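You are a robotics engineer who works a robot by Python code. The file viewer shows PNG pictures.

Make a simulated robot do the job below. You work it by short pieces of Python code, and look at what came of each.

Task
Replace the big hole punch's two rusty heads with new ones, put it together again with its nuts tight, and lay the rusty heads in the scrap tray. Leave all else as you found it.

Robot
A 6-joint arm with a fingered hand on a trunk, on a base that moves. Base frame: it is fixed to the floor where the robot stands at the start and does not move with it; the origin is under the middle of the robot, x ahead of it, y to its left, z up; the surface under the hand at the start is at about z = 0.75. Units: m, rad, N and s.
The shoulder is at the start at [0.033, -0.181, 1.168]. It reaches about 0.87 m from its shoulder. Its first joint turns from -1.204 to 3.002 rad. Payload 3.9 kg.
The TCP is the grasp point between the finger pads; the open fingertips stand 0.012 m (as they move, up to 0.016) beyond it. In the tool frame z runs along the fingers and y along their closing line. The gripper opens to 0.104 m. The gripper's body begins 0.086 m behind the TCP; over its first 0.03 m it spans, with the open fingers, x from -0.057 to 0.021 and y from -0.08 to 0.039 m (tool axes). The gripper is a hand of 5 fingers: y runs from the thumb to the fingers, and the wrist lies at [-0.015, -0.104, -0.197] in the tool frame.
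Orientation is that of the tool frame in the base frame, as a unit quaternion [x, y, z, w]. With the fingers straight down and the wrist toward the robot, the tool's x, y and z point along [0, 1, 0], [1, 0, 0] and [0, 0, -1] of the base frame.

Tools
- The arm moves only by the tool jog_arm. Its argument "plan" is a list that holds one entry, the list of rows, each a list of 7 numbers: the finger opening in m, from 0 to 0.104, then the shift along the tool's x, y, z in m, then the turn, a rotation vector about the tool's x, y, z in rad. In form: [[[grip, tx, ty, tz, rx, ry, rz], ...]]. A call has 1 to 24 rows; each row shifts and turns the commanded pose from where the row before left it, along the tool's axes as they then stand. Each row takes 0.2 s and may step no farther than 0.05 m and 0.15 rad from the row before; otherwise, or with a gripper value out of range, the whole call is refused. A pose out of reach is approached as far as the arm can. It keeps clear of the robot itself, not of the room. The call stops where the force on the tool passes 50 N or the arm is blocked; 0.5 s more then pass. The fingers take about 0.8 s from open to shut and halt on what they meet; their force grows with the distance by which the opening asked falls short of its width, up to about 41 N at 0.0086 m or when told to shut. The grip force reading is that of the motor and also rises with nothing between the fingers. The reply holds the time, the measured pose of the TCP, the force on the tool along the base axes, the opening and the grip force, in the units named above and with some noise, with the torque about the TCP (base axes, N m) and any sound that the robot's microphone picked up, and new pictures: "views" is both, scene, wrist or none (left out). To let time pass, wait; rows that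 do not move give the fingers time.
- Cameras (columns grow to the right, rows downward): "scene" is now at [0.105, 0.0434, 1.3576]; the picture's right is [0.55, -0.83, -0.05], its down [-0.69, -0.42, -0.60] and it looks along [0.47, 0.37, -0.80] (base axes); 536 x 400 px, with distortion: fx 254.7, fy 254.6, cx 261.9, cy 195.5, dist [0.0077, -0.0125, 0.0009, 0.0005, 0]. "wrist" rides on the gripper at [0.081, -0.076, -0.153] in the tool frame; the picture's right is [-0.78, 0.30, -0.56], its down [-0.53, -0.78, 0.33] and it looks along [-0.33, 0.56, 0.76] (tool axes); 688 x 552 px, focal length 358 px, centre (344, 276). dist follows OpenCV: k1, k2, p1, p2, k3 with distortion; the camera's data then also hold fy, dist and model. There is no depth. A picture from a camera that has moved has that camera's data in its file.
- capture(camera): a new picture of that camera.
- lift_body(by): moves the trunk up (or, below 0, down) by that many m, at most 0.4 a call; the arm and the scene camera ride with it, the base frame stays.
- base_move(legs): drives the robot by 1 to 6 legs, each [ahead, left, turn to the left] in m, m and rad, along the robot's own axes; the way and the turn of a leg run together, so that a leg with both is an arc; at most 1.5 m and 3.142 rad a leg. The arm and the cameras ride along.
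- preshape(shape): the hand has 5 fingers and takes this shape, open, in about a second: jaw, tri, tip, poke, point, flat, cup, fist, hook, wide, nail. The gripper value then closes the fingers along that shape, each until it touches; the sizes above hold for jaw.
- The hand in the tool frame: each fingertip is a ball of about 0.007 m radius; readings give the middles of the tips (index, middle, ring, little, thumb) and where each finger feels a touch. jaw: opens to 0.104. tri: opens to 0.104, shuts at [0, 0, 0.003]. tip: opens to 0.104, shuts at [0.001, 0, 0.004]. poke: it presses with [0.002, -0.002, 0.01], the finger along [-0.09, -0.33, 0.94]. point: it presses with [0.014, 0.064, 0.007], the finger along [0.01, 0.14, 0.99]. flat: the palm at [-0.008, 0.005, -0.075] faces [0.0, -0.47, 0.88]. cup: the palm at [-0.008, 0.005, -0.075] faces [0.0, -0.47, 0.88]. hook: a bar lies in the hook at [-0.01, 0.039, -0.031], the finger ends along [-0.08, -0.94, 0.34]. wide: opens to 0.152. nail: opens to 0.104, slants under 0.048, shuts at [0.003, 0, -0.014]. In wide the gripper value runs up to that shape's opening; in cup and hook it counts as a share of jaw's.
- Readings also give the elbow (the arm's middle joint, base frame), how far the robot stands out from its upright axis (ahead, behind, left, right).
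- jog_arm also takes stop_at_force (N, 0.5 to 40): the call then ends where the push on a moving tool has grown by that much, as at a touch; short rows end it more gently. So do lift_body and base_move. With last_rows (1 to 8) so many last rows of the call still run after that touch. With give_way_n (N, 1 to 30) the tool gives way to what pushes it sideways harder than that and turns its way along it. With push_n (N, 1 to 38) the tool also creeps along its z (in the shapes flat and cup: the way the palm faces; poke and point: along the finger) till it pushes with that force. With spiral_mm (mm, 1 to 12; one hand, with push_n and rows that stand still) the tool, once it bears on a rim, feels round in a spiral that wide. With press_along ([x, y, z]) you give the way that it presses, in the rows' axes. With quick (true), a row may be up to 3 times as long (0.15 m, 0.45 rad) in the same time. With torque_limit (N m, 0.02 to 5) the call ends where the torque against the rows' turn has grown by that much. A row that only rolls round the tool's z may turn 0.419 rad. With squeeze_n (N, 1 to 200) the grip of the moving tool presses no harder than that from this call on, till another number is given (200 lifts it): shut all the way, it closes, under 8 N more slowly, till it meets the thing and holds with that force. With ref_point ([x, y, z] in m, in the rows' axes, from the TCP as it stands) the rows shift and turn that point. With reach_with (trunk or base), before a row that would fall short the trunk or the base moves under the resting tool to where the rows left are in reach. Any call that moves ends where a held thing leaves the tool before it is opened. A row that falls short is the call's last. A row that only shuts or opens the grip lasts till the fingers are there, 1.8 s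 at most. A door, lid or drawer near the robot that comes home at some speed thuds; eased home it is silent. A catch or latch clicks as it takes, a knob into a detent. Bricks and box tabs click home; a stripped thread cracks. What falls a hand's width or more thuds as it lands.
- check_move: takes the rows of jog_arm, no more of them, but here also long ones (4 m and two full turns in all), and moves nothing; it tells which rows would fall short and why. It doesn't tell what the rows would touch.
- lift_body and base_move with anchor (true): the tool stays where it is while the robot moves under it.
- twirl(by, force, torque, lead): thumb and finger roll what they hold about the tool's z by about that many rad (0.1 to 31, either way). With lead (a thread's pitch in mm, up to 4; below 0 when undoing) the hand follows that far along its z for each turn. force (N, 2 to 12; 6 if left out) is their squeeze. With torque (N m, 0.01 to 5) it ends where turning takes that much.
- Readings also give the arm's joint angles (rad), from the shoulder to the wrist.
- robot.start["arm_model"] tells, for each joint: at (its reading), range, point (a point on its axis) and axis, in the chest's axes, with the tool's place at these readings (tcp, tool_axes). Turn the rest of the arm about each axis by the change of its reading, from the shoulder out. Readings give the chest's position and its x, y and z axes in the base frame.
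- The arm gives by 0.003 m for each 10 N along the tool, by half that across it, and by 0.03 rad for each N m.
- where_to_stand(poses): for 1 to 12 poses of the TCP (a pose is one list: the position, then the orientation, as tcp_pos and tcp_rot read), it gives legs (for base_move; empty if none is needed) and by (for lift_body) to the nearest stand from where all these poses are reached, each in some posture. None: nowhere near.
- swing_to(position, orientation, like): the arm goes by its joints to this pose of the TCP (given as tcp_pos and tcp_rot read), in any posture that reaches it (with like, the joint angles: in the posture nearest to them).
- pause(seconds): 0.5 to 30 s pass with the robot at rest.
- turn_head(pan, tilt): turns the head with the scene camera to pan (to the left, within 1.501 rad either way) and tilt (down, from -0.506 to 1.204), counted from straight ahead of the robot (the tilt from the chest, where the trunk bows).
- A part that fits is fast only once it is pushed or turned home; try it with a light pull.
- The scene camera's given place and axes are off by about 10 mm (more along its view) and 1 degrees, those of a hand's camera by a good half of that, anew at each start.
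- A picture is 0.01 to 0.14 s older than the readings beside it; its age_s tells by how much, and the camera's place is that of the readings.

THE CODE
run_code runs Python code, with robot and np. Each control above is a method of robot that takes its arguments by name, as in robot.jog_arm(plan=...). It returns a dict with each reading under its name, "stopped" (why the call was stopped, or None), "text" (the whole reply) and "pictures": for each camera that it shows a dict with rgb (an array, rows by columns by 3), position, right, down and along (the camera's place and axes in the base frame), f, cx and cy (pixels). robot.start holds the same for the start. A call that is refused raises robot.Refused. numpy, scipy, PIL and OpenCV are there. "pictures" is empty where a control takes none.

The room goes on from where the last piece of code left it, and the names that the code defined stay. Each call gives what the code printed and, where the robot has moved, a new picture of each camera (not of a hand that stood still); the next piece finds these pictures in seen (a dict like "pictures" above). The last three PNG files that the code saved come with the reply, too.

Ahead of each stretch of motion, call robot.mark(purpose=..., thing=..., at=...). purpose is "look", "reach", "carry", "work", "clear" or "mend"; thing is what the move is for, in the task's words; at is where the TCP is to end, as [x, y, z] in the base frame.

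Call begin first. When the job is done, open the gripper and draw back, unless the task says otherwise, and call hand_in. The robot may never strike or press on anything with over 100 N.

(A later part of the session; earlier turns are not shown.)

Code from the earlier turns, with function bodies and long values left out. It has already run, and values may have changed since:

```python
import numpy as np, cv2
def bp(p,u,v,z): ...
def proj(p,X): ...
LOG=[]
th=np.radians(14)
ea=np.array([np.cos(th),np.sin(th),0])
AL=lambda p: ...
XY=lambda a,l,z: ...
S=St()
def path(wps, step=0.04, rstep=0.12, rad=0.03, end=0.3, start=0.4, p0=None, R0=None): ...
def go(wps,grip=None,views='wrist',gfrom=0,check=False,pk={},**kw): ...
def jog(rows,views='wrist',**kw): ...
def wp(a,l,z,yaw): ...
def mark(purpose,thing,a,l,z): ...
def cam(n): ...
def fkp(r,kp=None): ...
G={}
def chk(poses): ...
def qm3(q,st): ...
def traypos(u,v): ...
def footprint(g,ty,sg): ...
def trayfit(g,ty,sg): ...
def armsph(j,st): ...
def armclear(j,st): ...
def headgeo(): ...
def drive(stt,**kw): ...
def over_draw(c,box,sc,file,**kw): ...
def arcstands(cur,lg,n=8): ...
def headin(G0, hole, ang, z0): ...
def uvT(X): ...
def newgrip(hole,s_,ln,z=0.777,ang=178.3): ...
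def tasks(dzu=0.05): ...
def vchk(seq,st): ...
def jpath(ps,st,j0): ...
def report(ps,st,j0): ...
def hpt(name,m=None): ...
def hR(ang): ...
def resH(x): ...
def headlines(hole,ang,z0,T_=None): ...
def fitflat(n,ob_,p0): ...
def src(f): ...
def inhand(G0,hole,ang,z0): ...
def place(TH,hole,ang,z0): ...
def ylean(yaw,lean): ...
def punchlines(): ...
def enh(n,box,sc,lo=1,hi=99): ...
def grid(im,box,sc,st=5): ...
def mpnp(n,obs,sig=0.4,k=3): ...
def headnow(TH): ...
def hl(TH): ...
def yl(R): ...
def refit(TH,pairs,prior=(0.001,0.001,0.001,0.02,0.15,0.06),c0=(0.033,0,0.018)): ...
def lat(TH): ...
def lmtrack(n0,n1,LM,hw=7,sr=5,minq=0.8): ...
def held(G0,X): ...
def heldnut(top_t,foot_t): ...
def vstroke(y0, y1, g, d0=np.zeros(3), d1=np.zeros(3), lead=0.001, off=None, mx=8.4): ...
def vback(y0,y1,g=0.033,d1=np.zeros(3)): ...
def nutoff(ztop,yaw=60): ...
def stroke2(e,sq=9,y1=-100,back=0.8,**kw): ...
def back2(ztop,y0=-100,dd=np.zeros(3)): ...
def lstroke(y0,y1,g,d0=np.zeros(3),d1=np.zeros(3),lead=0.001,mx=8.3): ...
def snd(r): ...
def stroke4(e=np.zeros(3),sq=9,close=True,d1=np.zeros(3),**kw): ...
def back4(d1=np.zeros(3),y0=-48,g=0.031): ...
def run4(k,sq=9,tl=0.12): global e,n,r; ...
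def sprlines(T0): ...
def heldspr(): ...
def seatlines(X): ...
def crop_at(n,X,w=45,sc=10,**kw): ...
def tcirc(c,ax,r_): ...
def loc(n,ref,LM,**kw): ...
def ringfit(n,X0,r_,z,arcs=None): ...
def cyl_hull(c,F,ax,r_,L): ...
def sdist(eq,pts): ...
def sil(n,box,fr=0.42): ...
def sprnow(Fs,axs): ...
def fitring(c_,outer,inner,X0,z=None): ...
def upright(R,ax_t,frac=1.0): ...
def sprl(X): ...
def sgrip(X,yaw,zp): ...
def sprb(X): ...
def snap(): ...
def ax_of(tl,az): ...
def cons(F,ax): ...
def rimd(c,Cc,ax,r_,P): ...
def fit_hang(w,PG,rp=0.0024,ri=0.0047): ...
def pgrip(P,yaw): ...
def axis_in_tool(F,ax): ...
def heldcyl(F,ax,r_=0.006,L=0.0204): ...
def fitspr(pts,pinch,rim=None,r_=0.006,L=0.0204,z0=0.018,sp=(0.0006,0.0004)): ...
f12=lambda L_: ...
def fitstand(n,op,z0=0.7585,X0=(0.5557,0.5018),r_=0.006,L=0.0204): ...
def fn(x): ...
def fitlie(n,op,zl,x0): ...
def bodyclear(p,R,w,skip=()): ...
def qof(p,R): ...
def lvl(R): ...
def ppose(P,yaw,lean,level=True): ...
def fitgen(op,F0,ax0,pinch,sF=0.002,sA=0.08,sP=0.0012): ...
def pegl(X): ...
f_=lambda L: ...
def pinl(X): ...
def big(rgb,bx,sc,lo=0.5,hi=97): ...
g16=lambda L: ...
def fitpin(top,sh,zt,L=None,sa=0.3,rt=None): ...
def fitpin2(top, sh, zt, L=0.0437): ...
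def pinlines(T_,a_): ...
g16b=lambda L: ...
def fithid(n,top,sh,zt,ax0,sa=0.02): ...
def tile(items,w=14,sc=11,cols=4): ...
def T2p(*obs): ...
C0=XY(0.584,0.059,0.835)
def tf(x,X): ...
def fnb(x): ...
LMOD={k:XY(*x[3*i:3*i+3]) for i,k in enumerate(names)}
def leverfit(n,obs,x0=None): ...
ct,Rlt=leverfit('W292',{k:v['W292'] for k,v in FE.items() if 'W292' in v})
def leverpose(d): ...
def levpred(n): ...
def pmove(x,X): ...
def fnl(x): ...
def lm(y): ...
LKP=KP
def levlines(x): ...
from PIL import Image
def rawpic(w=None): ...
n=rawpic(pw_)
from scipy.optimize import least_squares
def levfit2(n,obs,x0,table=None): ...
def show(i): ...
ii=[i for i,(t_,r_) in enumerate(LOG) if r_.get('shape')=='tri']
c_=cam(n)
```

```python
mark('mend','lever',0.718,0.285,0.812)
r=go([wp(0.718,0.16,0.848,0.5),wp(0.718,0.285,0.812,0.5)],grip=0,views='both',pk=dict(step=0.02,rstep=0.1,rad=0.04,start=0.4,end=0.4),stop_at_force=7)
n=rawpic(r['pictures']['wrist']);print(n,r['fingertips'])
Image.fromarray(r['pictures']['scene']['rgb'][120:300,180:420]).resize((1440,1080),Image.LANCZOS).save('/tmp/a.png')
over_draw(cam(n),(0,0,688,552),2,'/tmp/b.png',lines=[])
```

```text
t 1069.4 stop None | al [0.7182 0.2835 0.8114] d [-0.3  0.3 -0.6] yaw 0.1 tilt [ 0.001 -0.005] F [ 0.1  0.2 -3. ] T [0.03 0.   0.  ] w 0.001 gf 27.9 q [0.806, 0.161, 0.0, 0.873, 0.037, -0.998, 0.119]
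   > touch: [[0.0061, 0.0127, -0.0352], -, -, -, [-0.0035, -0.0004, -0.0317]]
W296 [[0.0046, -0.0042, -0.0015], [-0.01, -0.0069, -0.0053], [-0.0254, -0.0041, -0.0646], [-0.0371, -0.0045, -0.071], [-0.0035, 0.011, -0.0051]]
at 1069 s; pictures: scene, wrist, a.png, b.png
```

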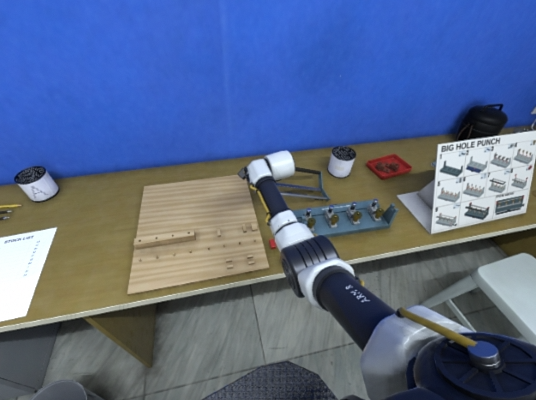

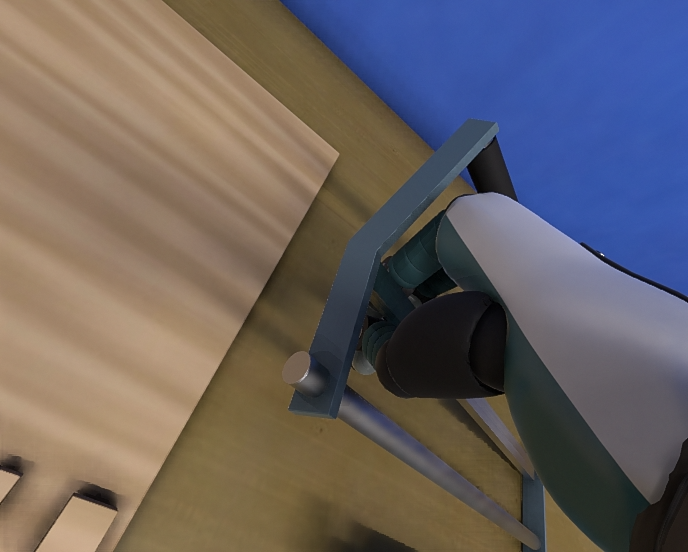

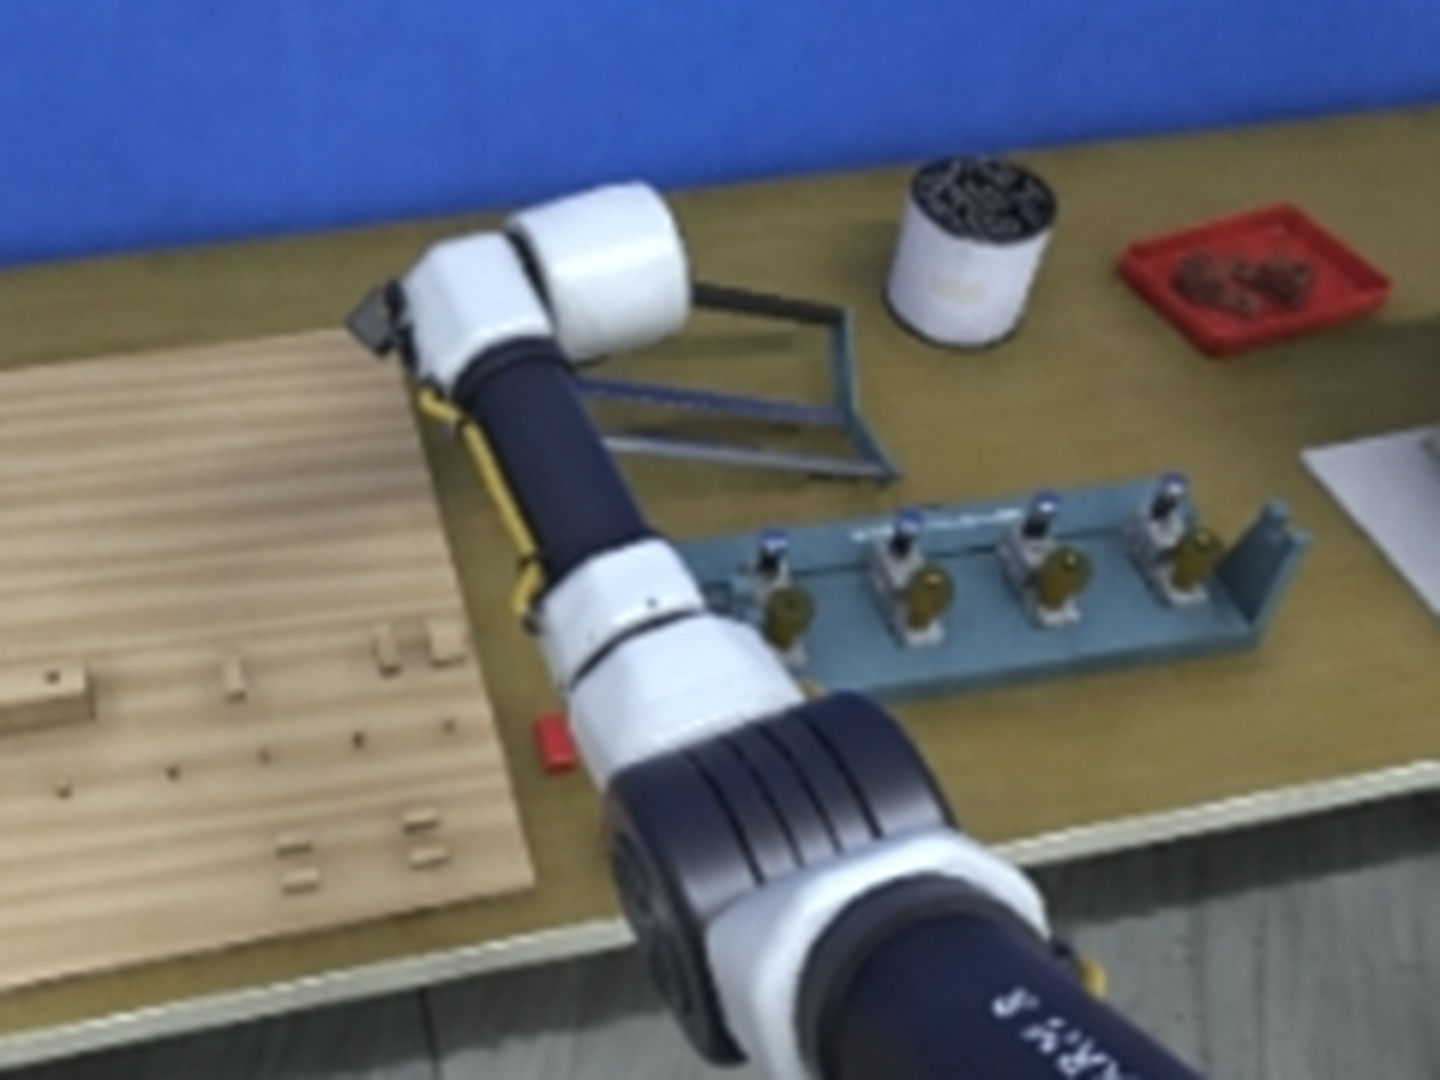

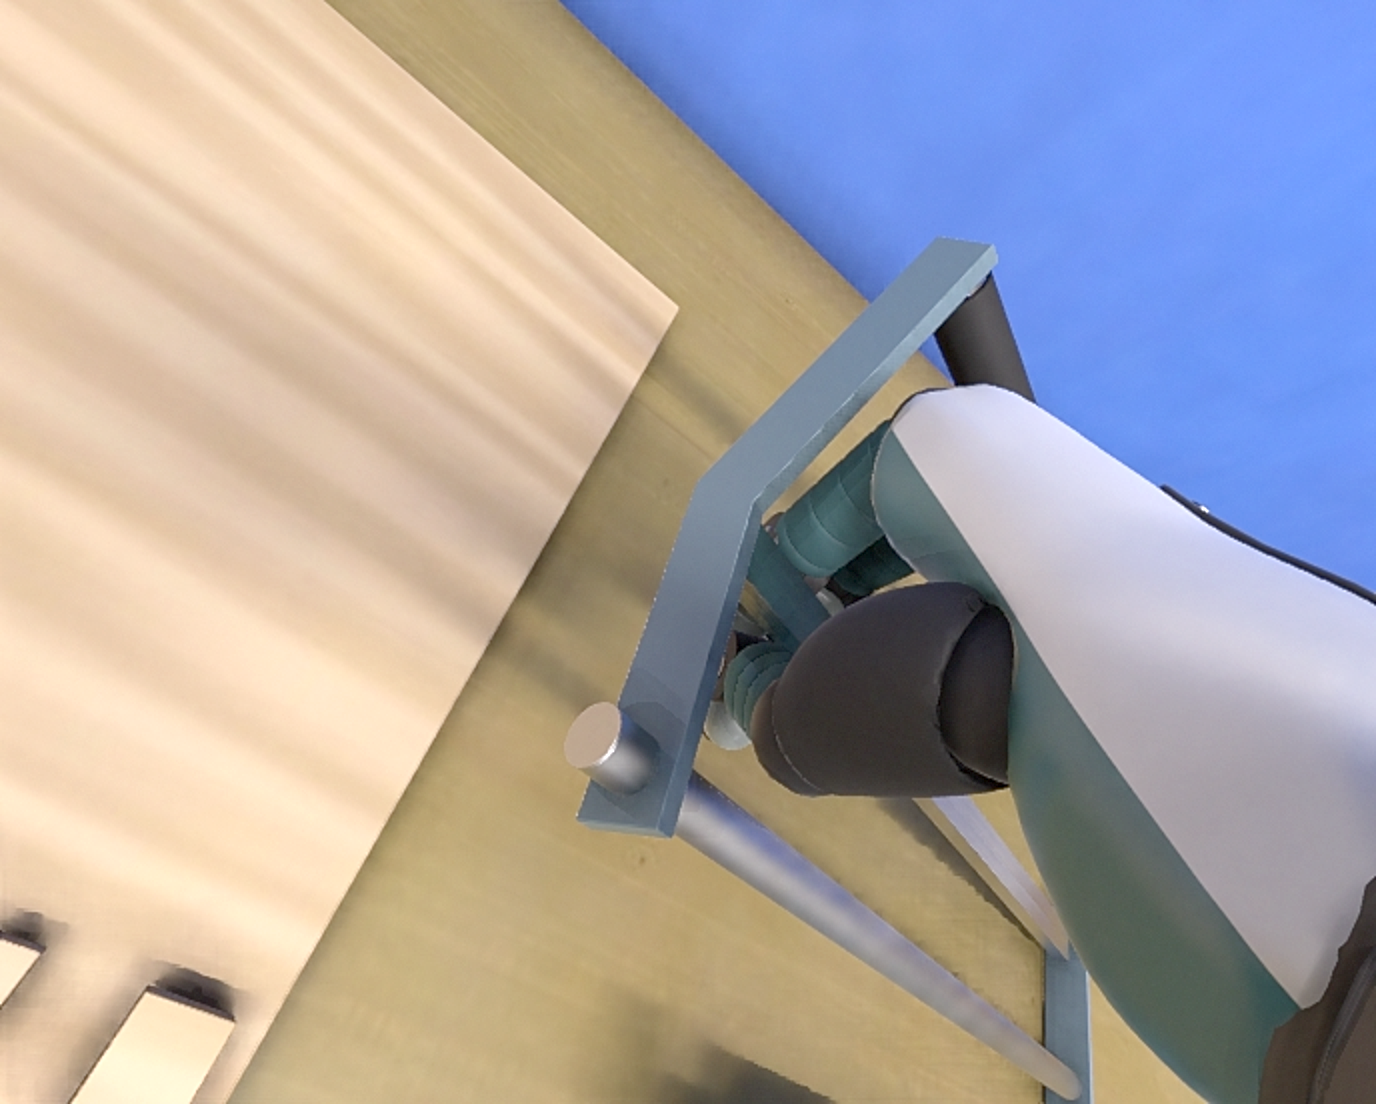

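```python
obs={'HOL':(495.5,122.5),'HBL':(471,118.5),'KBL':(348.5,243),'KOL':(376,252),'FTL':(331,416),'FBL':(289,409.5),'axleL':(296.5,367.5),'barR':(533,476)}
x0_=np.r_[XY(0.72,0.18,0.80)-C0,ea*0.35]
xl=levfit2(n,obs,x0_,table={'KBR':0.7505})
for k in ['axleL','axleR','barL','barR','hanL','hanR','FBL','FBR','KBL','KBR']: print(k,AL(tf(xl,LKP[k])))
print(np.degrees(AL(xl[3:])))
for k in ['barL','barR','hanL','hanR','axleL','axleR']: print(k,np.round(S.R.T@(tf(xl,LKP[k])-S.p)*1000,1))
over_draw(cam(n),(0,0,688,552),2,'/tmp/a.png',lines=levlines(xl))
```

```text
[ 3.5 -1.9 -4.1  3.1 -0.6  4.5  3.6 -2.7 -0.9 -0.5 -1.5  0.9  0.3 -1.3 -1.4 -1.5  3.2]
axleL [0.6726 0.3275 0.8685]
axleR [0.6746 0.0364 0.7597]
barL [0.7231 0.3164 0.8606]
barR [0.725  0.0504 0.7612]
hanL [0.7797 0.3065 0.8981]
hanR [0.7816 0.0341 0.7963]
FBL [0.6635 0.3208 0.8578]
FBR [0.6654 0.0484 0.7559]
KBL [0.7278 0.3216 0.8569]
KBR [0.7297 0.0492 0.7551]
[20.4912  0.8444  0.5275]
barL [ 32.3   5.5 -49.6]
barR [-233.3    6.4   51. ]
hanL [ 22.   62.1 -87. ]
hanR [-249.9   63.1   15.9]
axleL [ 43.5 -45.  -57.6]
axleR [-247.1  -44.    52.5]
at 1069 s; pictures: a.png
```

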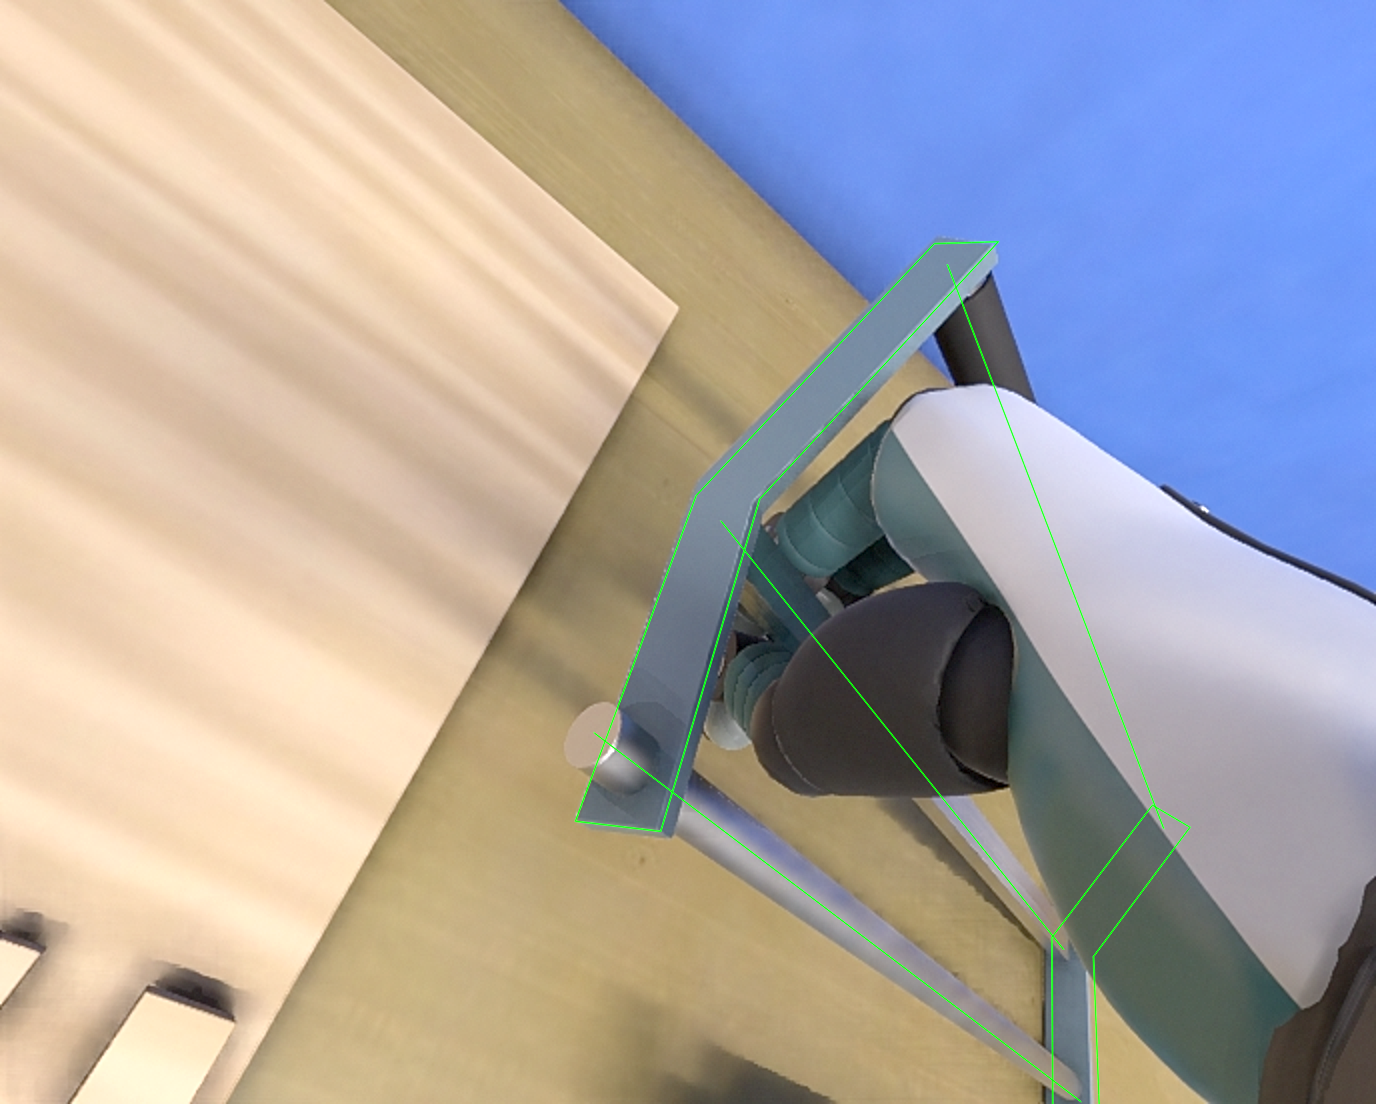

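```python
mark('mend','lever',0.708,0.402,0.7735)
r=go([wp(0.711,0.385,0.786,0),wp(0.708,0.402,0.7735,0)],grip=0,views='wrist',pk=dict(step=0.02,rstep=0.1,rad=0.02,start=0.4,end=0.3),stop_at_force=6)
n=rawpic(r['pictures']['wrist']);print(n,r['fingertips'])
over_draw(cam(n),(0,0,688,552),2,'/tmp/b.png',lines=[])
```

```text
t 1074.8 stop None | al [0.708  0.4034 0.7726] d [-0.4 -0.7  1.5] yaw 0.4 tilt [ 0.002 -0.007] F [ 0.8 -0.7 -1.5] T [-0.33 -0.07  0.01] w 0.0013 gf 28.0 q [0.829, -0.051, 0.0, 0.695, -0.236, -0.857, 0.319]
   > touch: [-, -, [-0.0276, 0.0136, -0.03], -, [-0.0023, -0.0019, -0.0307]]
W297 [[0.0046, -0.0042, -0.0015], [-0.01, -0.0069, -0.0053], [-0.0254, -0.0041, -0.0646], [-0.0371, -0.0045, -0.071], [-0.0028, 0.0102, -0.0055]]
at 1075 s; pictures: scene, wrist, b.png
```

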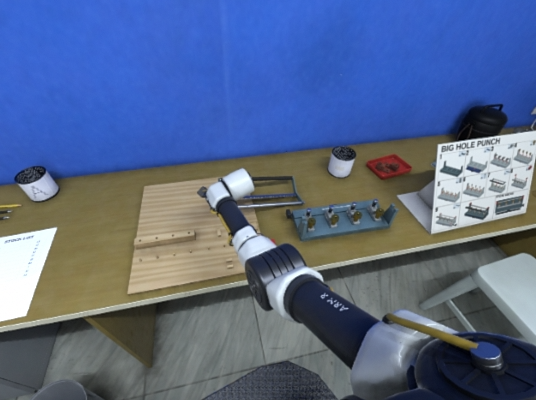

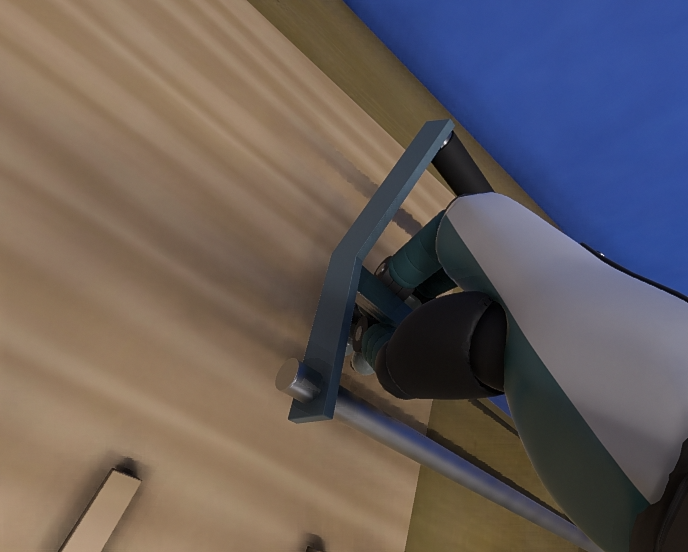

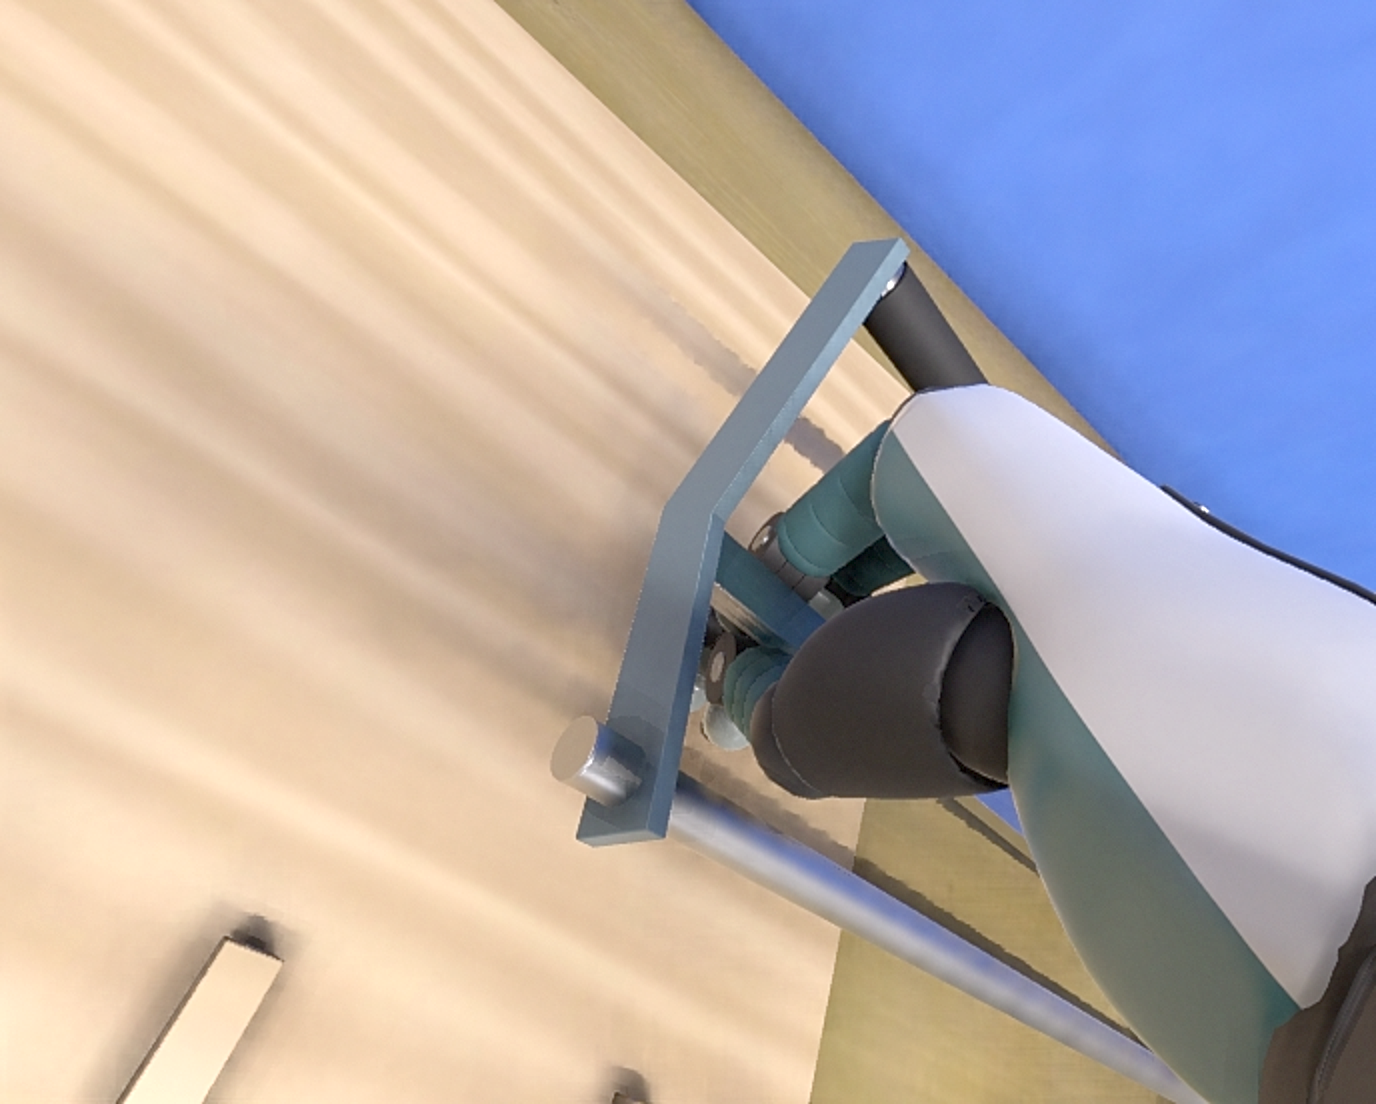

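```python
mark('mend','lever',0.708,0.402,0.7735)
rows=[[g_,0,0,0,0,0,0] for g_ in (0.0035,0.0035,0.007,0.007,0.0105,0.0105,0.014,0.014,0.0175,0.0175,0.022,0.022)]
r=jog(rows,views='both')
n=rawpic(r['pictures']['wrist']);print(n,r['fingertips'])
over_draw(cam(n),(0,0,688,552),2,'/tmp/b.png',lines=[])
```

```text
t 1079.1 stop None | al [0.7079 0.4022 0.7735] d [-0.2  0.4  0.6] yaw 0.2 tilt [0.002 0.004] F [-1.2 -0.1  0.4] T [ 0.05 -0.03 -0.04] w 0.0238 gf 0.1 q [0.833, -0.047, 0.0, 0.691, -0.223, -0.855, 0.319]
   > mean force: [-0.53, -0.01, -1.41]
   > touch: [-, [-0.0095, 0.0548, -0.0301], -, -, -]
W298 [[0.0082, 0.0179, 0.0034], [-0.0092, 0.0204, 0.004], [-0.025, -0.0068, -0.056], [-0.0355, -0.0084, -0.062], [-0.001, -0.0188, 0.003]]
at 1079 s; pictures: scene, wrist, b.png
```

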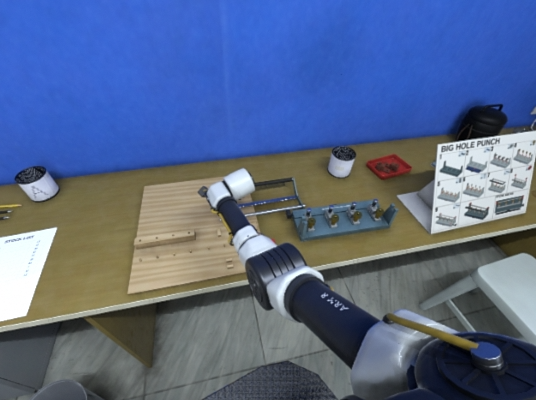

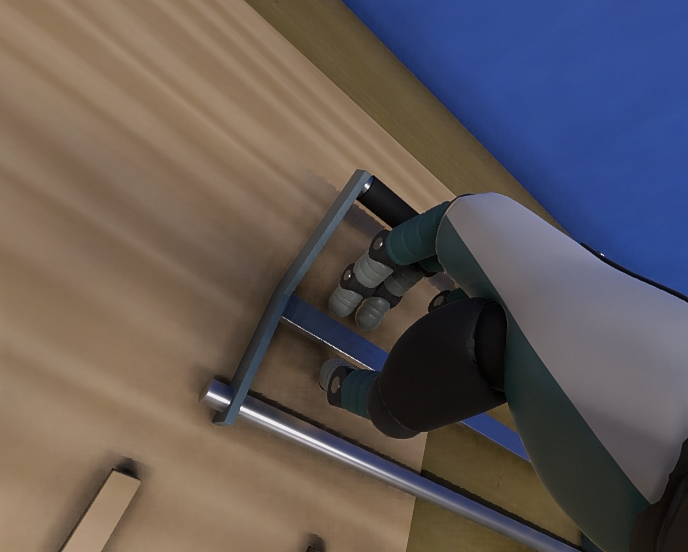

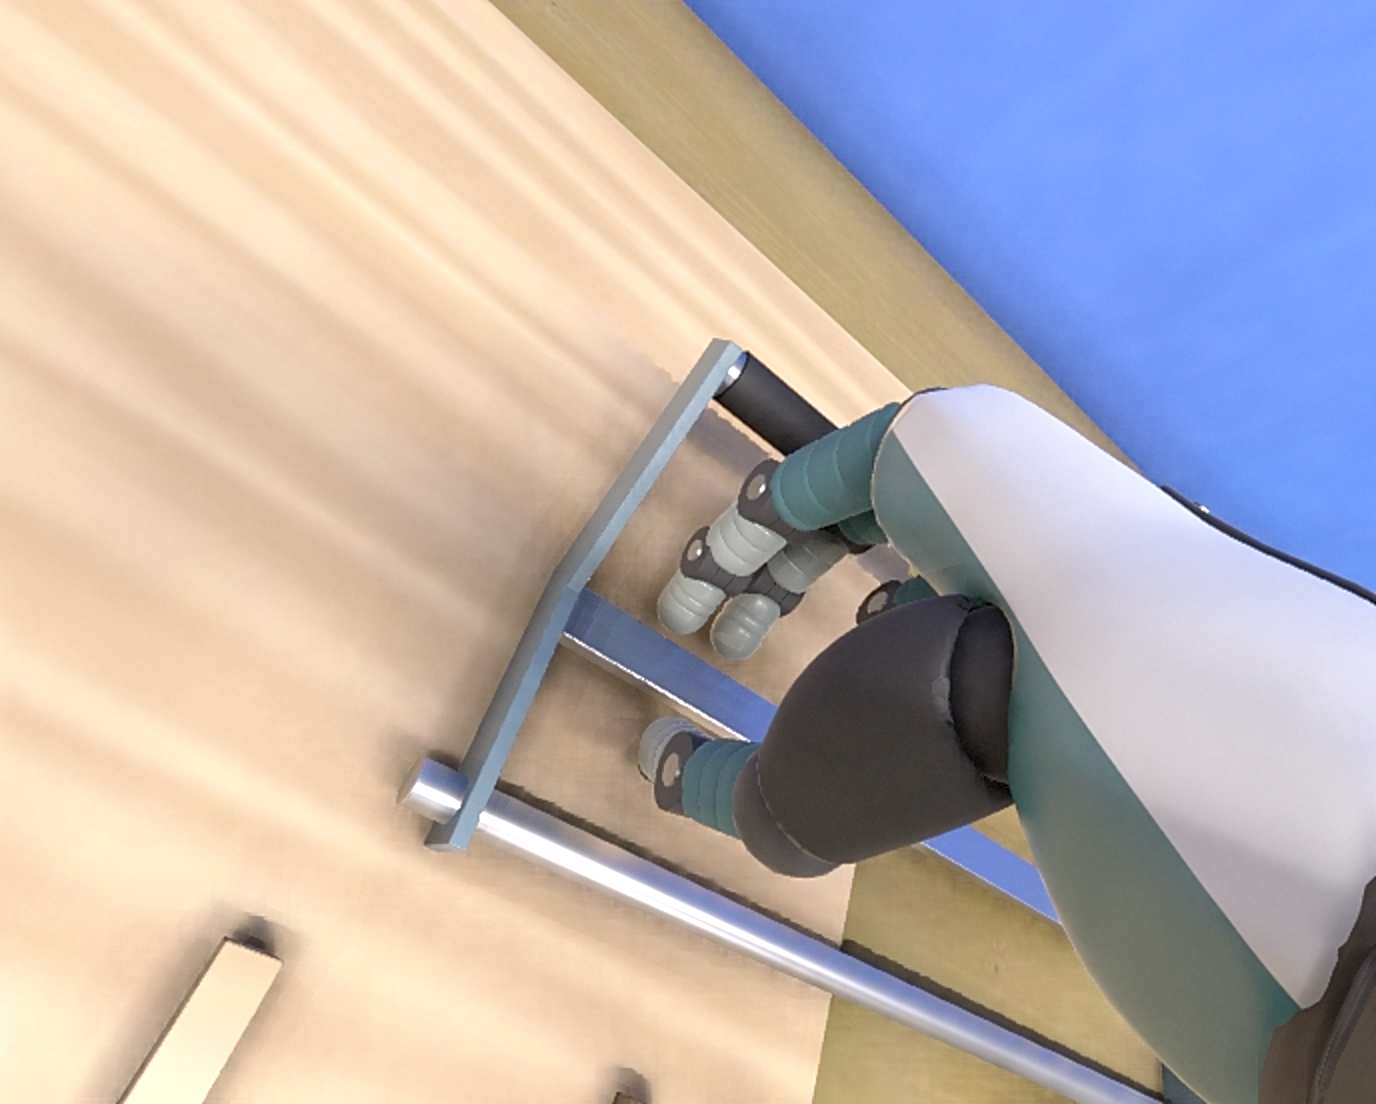

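```python
Image.fromarray(r['pictures']['scene']['rgb'][160:250,200:340]).resize((1400,900),Image.LANCZOS).save('/tmp/a.png')
tile([(n,(288,294)),(n,(283,315)),(n,(222,420)),(n,(366,173)),(n,(208,392)),(n,(584,540))],w=16,sc=12,cols=3).save('/tmp/b.png')
```

```text
at 1079 s; pictures: a.png, b.png
```

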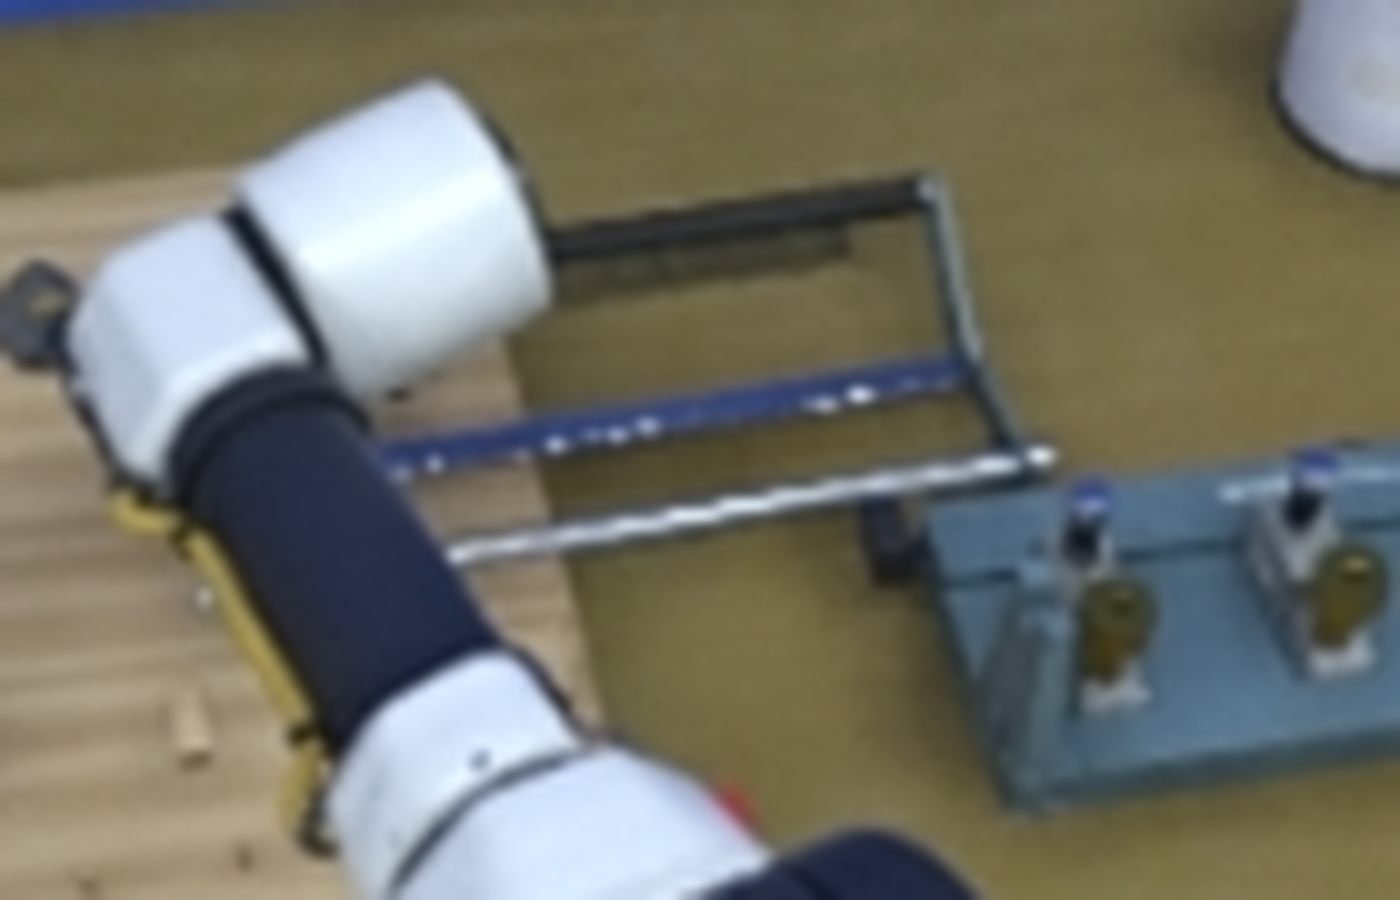

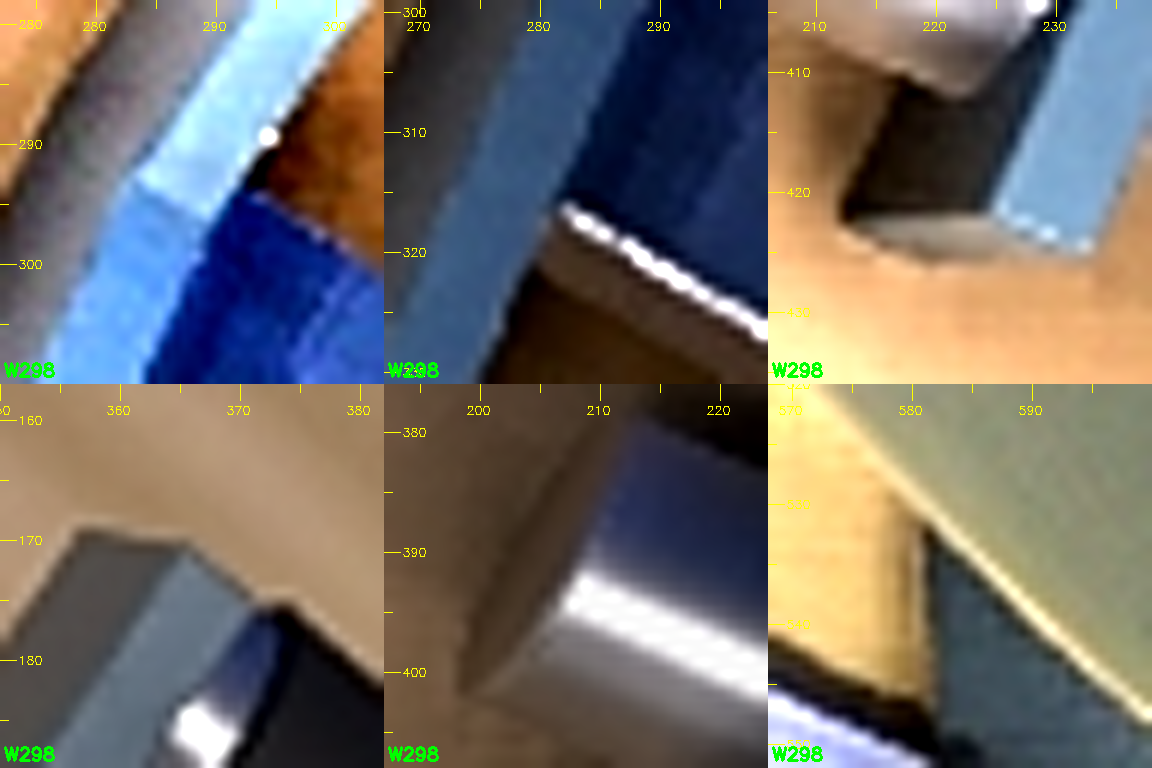

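```python
for k in ('L','KO','KI','R','HO','HI','AX'): LKP['m'+k]=LMOD[k]
def levfit3(n,obs,lines,x0,table=None,verbose=True):
    c_=cam(n)
    def fn_(x_):
        r_=[(proj(c_,tf(x_,LKP[k]))[0]-np.array(uv))/0.4 for k,uv in obs.items()]
        for (k1,k2),uv in lines:
            A_,B_=proj(c_,np.array([tf(x_,LKP[k1]),tf(x_,LKP[k2])]));d_=(B_-A_)/np.linalg.norm(B_-A_)
            r_.append([(d_[0]*(uv[1]-A_[1])-d_[1]*(uv[0]-A_[0]))/0.4])
        if table: r_+= [[(tf(x_,LKP[k])[2]-z_)/0.001] for k,z_ in table.items()]
        return np.concatenate(r_)
    s_=least_squares(fn_,x0,x_scale=[.001]*3+[.01]*3);x_=s_.x
    sd=np.sqrt(np.diag(np.linalg.inv(s_.jac.T@s_.jac)))
    if verbose:
        print(np.round(s_.fun*0.4,1));print('centre',AL(C0+x_[:3]),'rot',np.degrees(AL(x_[3:])).round(2),'sd',(sd[:3]*1000).round(1),np.degrees(sd[3:]).round(2))
    return x_
obs={'mKO':(282.7,292.8),'mKI':(289,296),'mL':(281.5,315.5),'FTL':(224.5,421.3),'mHO':(365.3,170),'mHI':(371.3,175)}
xl=levfit3(n,obs,[(('mL','mR'),(527,460))],np.r_[XY(0.71,0.295,0.764)-C0,ea*0.05])
over_draw(cam(n),(180,150,688,552),3,'/tmp/a.png',lines=levlines(xl)+[np.array([tf(xl,LKP['mL']*(1-t)+LKP['mR']*t) for t in np.linspace(0,1,9)])])
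for k in ['axleL','axleR','mL','mR','FBL','FBR','KBL','KBR']: print(k,AL(tf(xl,LKP[k])))
print(AL(C0))
```

```text
[ 1.9  0.2  1.9  0.8 -2.8 -1.5 -0.4  0.3 -0.1  0.3 -0.5 -0.1  0.2]
centre [0.7093 0.2974 0.7686] rot [-0.17  0.79  0.1 ] sd [0.6 0.2 1.1] [0.42 0.43 0.2 ]
axleL [0.6586 0.4539 0.77  ]
axleR [0.6591 0.1431 0.771 ]
mL [0.7018 0.4404 0.7702]
mR [0.7019 0.1567 0.7709]
FBL [0.6495 0.4438 0.7623]
FBR [0.65   0.153  0.7632]
KBL [0.7138 0.4439 0.7614]
KBR [0.7143 0.1531 0.7623]
[0.584 0.059 0.835]
at 1079 s; pictures: a.png
```

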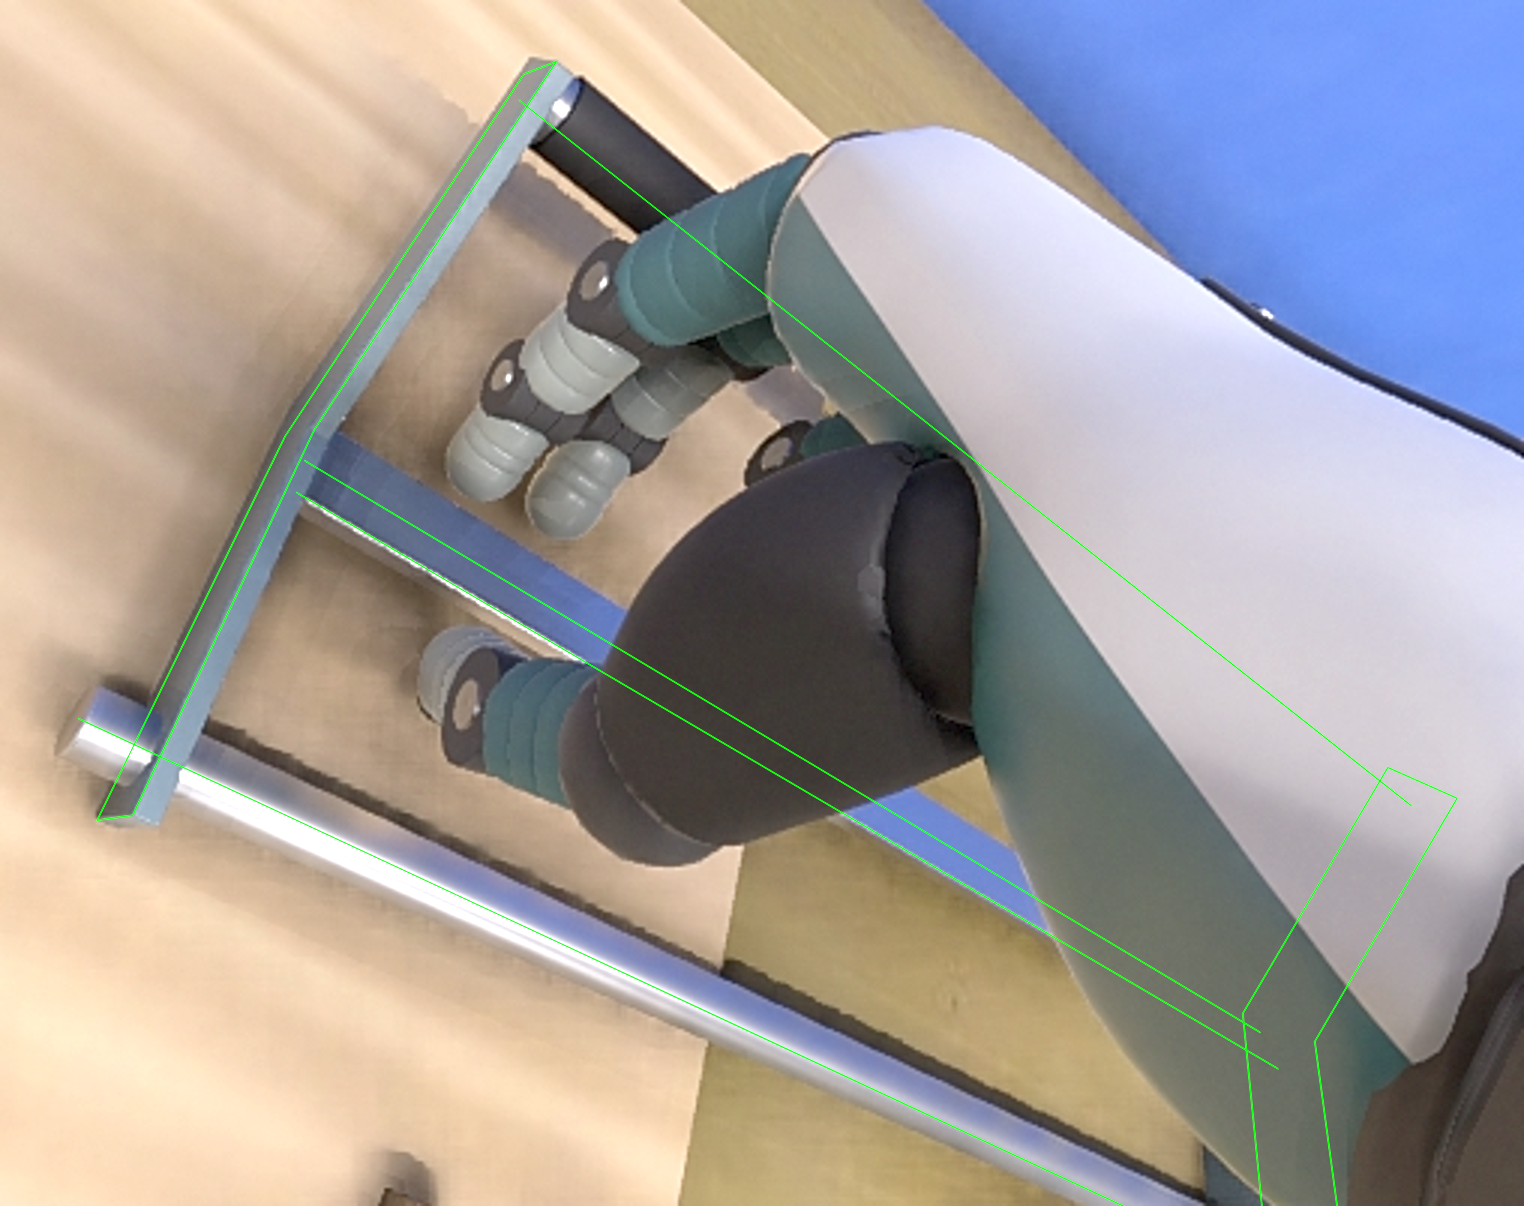

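```python
print('ct',np.round(ct*1000,1))
mark('mend','lever',0.7075,0.297,0.780)
r=go([wp(0.7065,0.398,0.789,0),wp(0.7065,0.31,0.787,0),wp(0.7075,0.297,0.780,0)],grip=0.022,views='wrist',pk=dict(step=0.03,rstep=0.1,rad=0.012,start=0.25,end=0.25))
n=rawpic(r['pictures']['wrist']);print(n,r['fingertips'])
over_draw(cam(n),(0,0,688,552),2,'/tmp/b.png',lines=levlines(xl))
```

```text
ct [-2.8  1.  -1.1]
t 1081.3 stop None | al [0.7075 0.2965 0.7798] d [0.5 0.5 0.9] yaw -0.1 tilt [-0.003 -0.001] F [-0.1  0.5  0.7] T [ 0.03 -0.02  0.01] w 0.0226 gf 0.0 q [0.773, 0.133, 0.0, 0.834, 0.007, -0.93, 0.148]
W299 [[0.0082, 0.0179, 0.0034], [-0.0083, 0.0186, 0.0039], [-0.025, -0.0068, -0.056], [-0.0355, -0.0084, -0.062], [-0.001, -0.0188, 0.003]]
at 1081 s; pictures: scene, wrist, b.png
```

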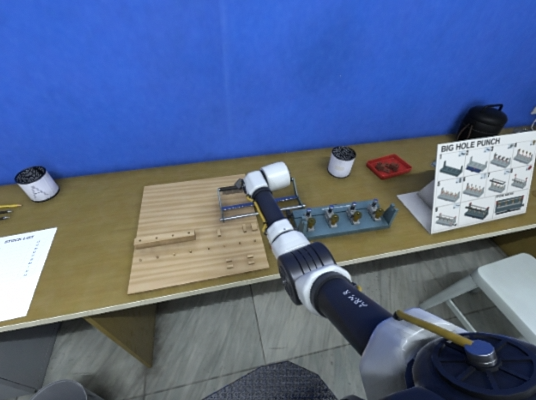

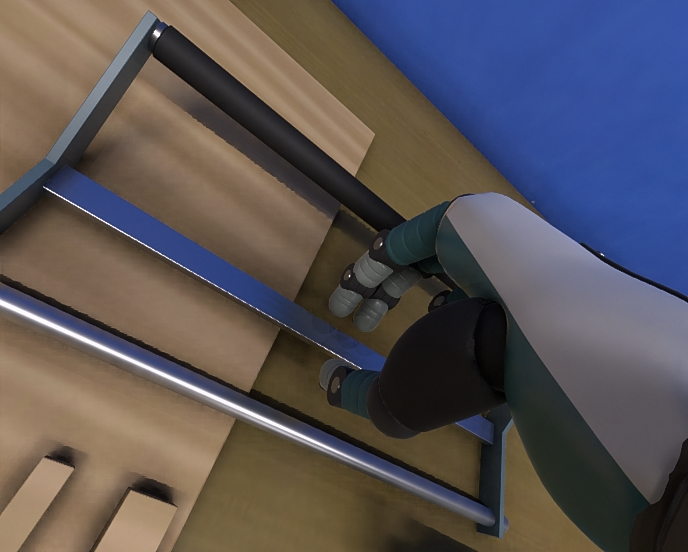

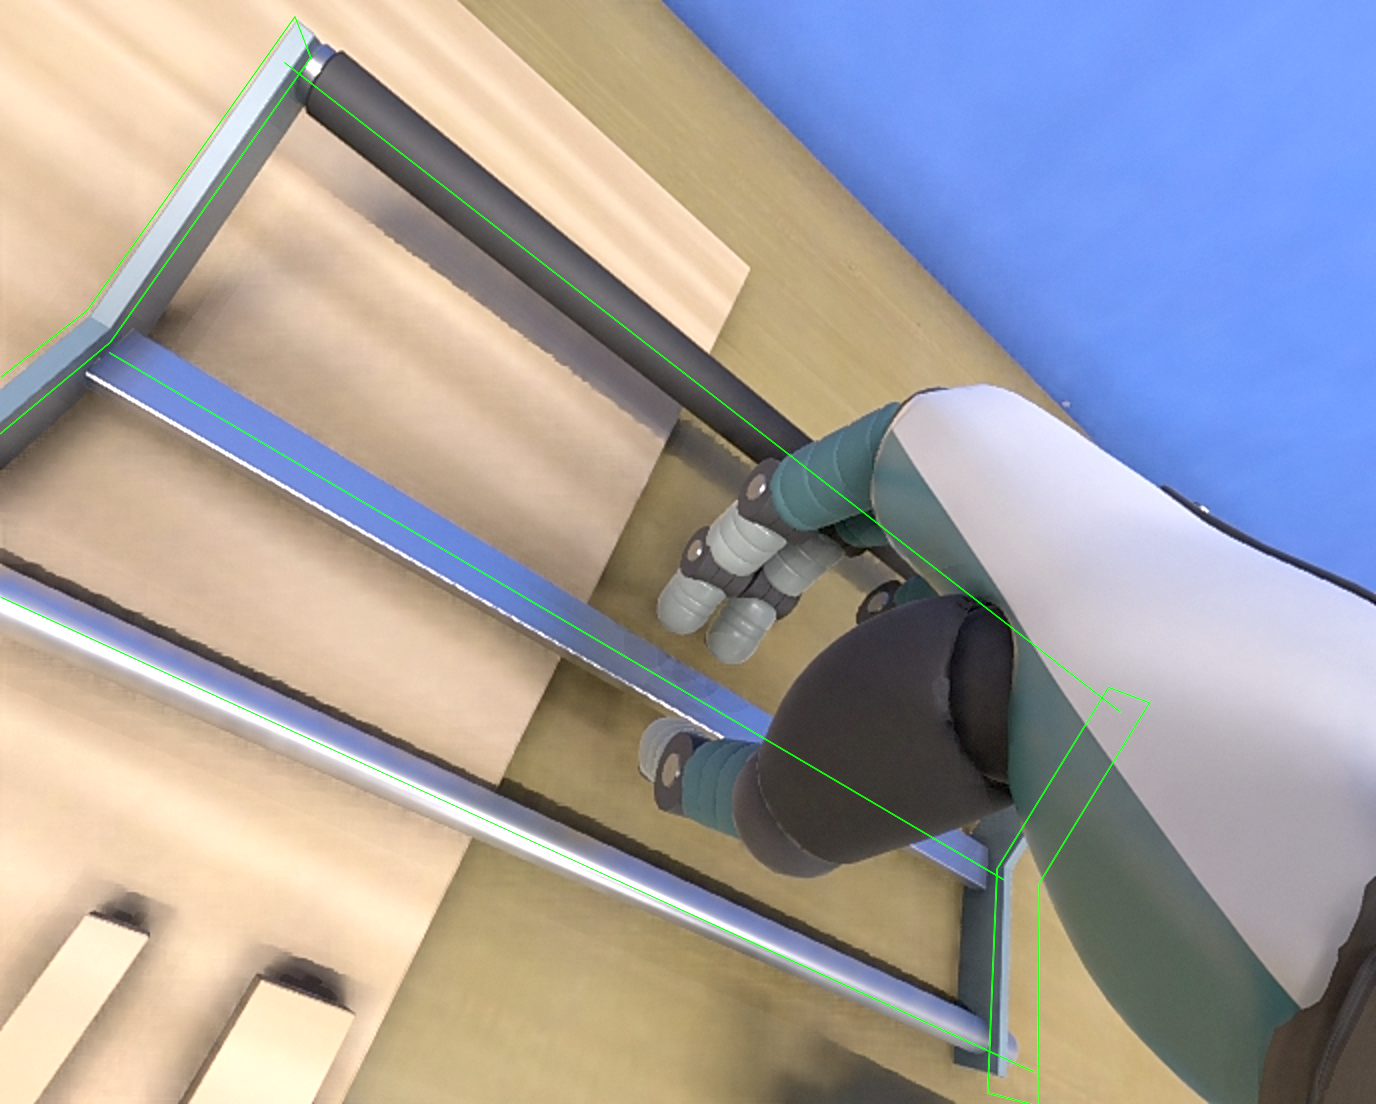

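```python
tile([(n,(50,162)),(n,(45,188)),(n,(66,166)),(n,(153,15)),(n,(492,440)),(n,(505,432)),(n,(480,528)),(n,(500,532))],w=14,sc=12,cols=4).save('/tmp/a.png')
```

```text
at 1081 s; pictures: a.png
```

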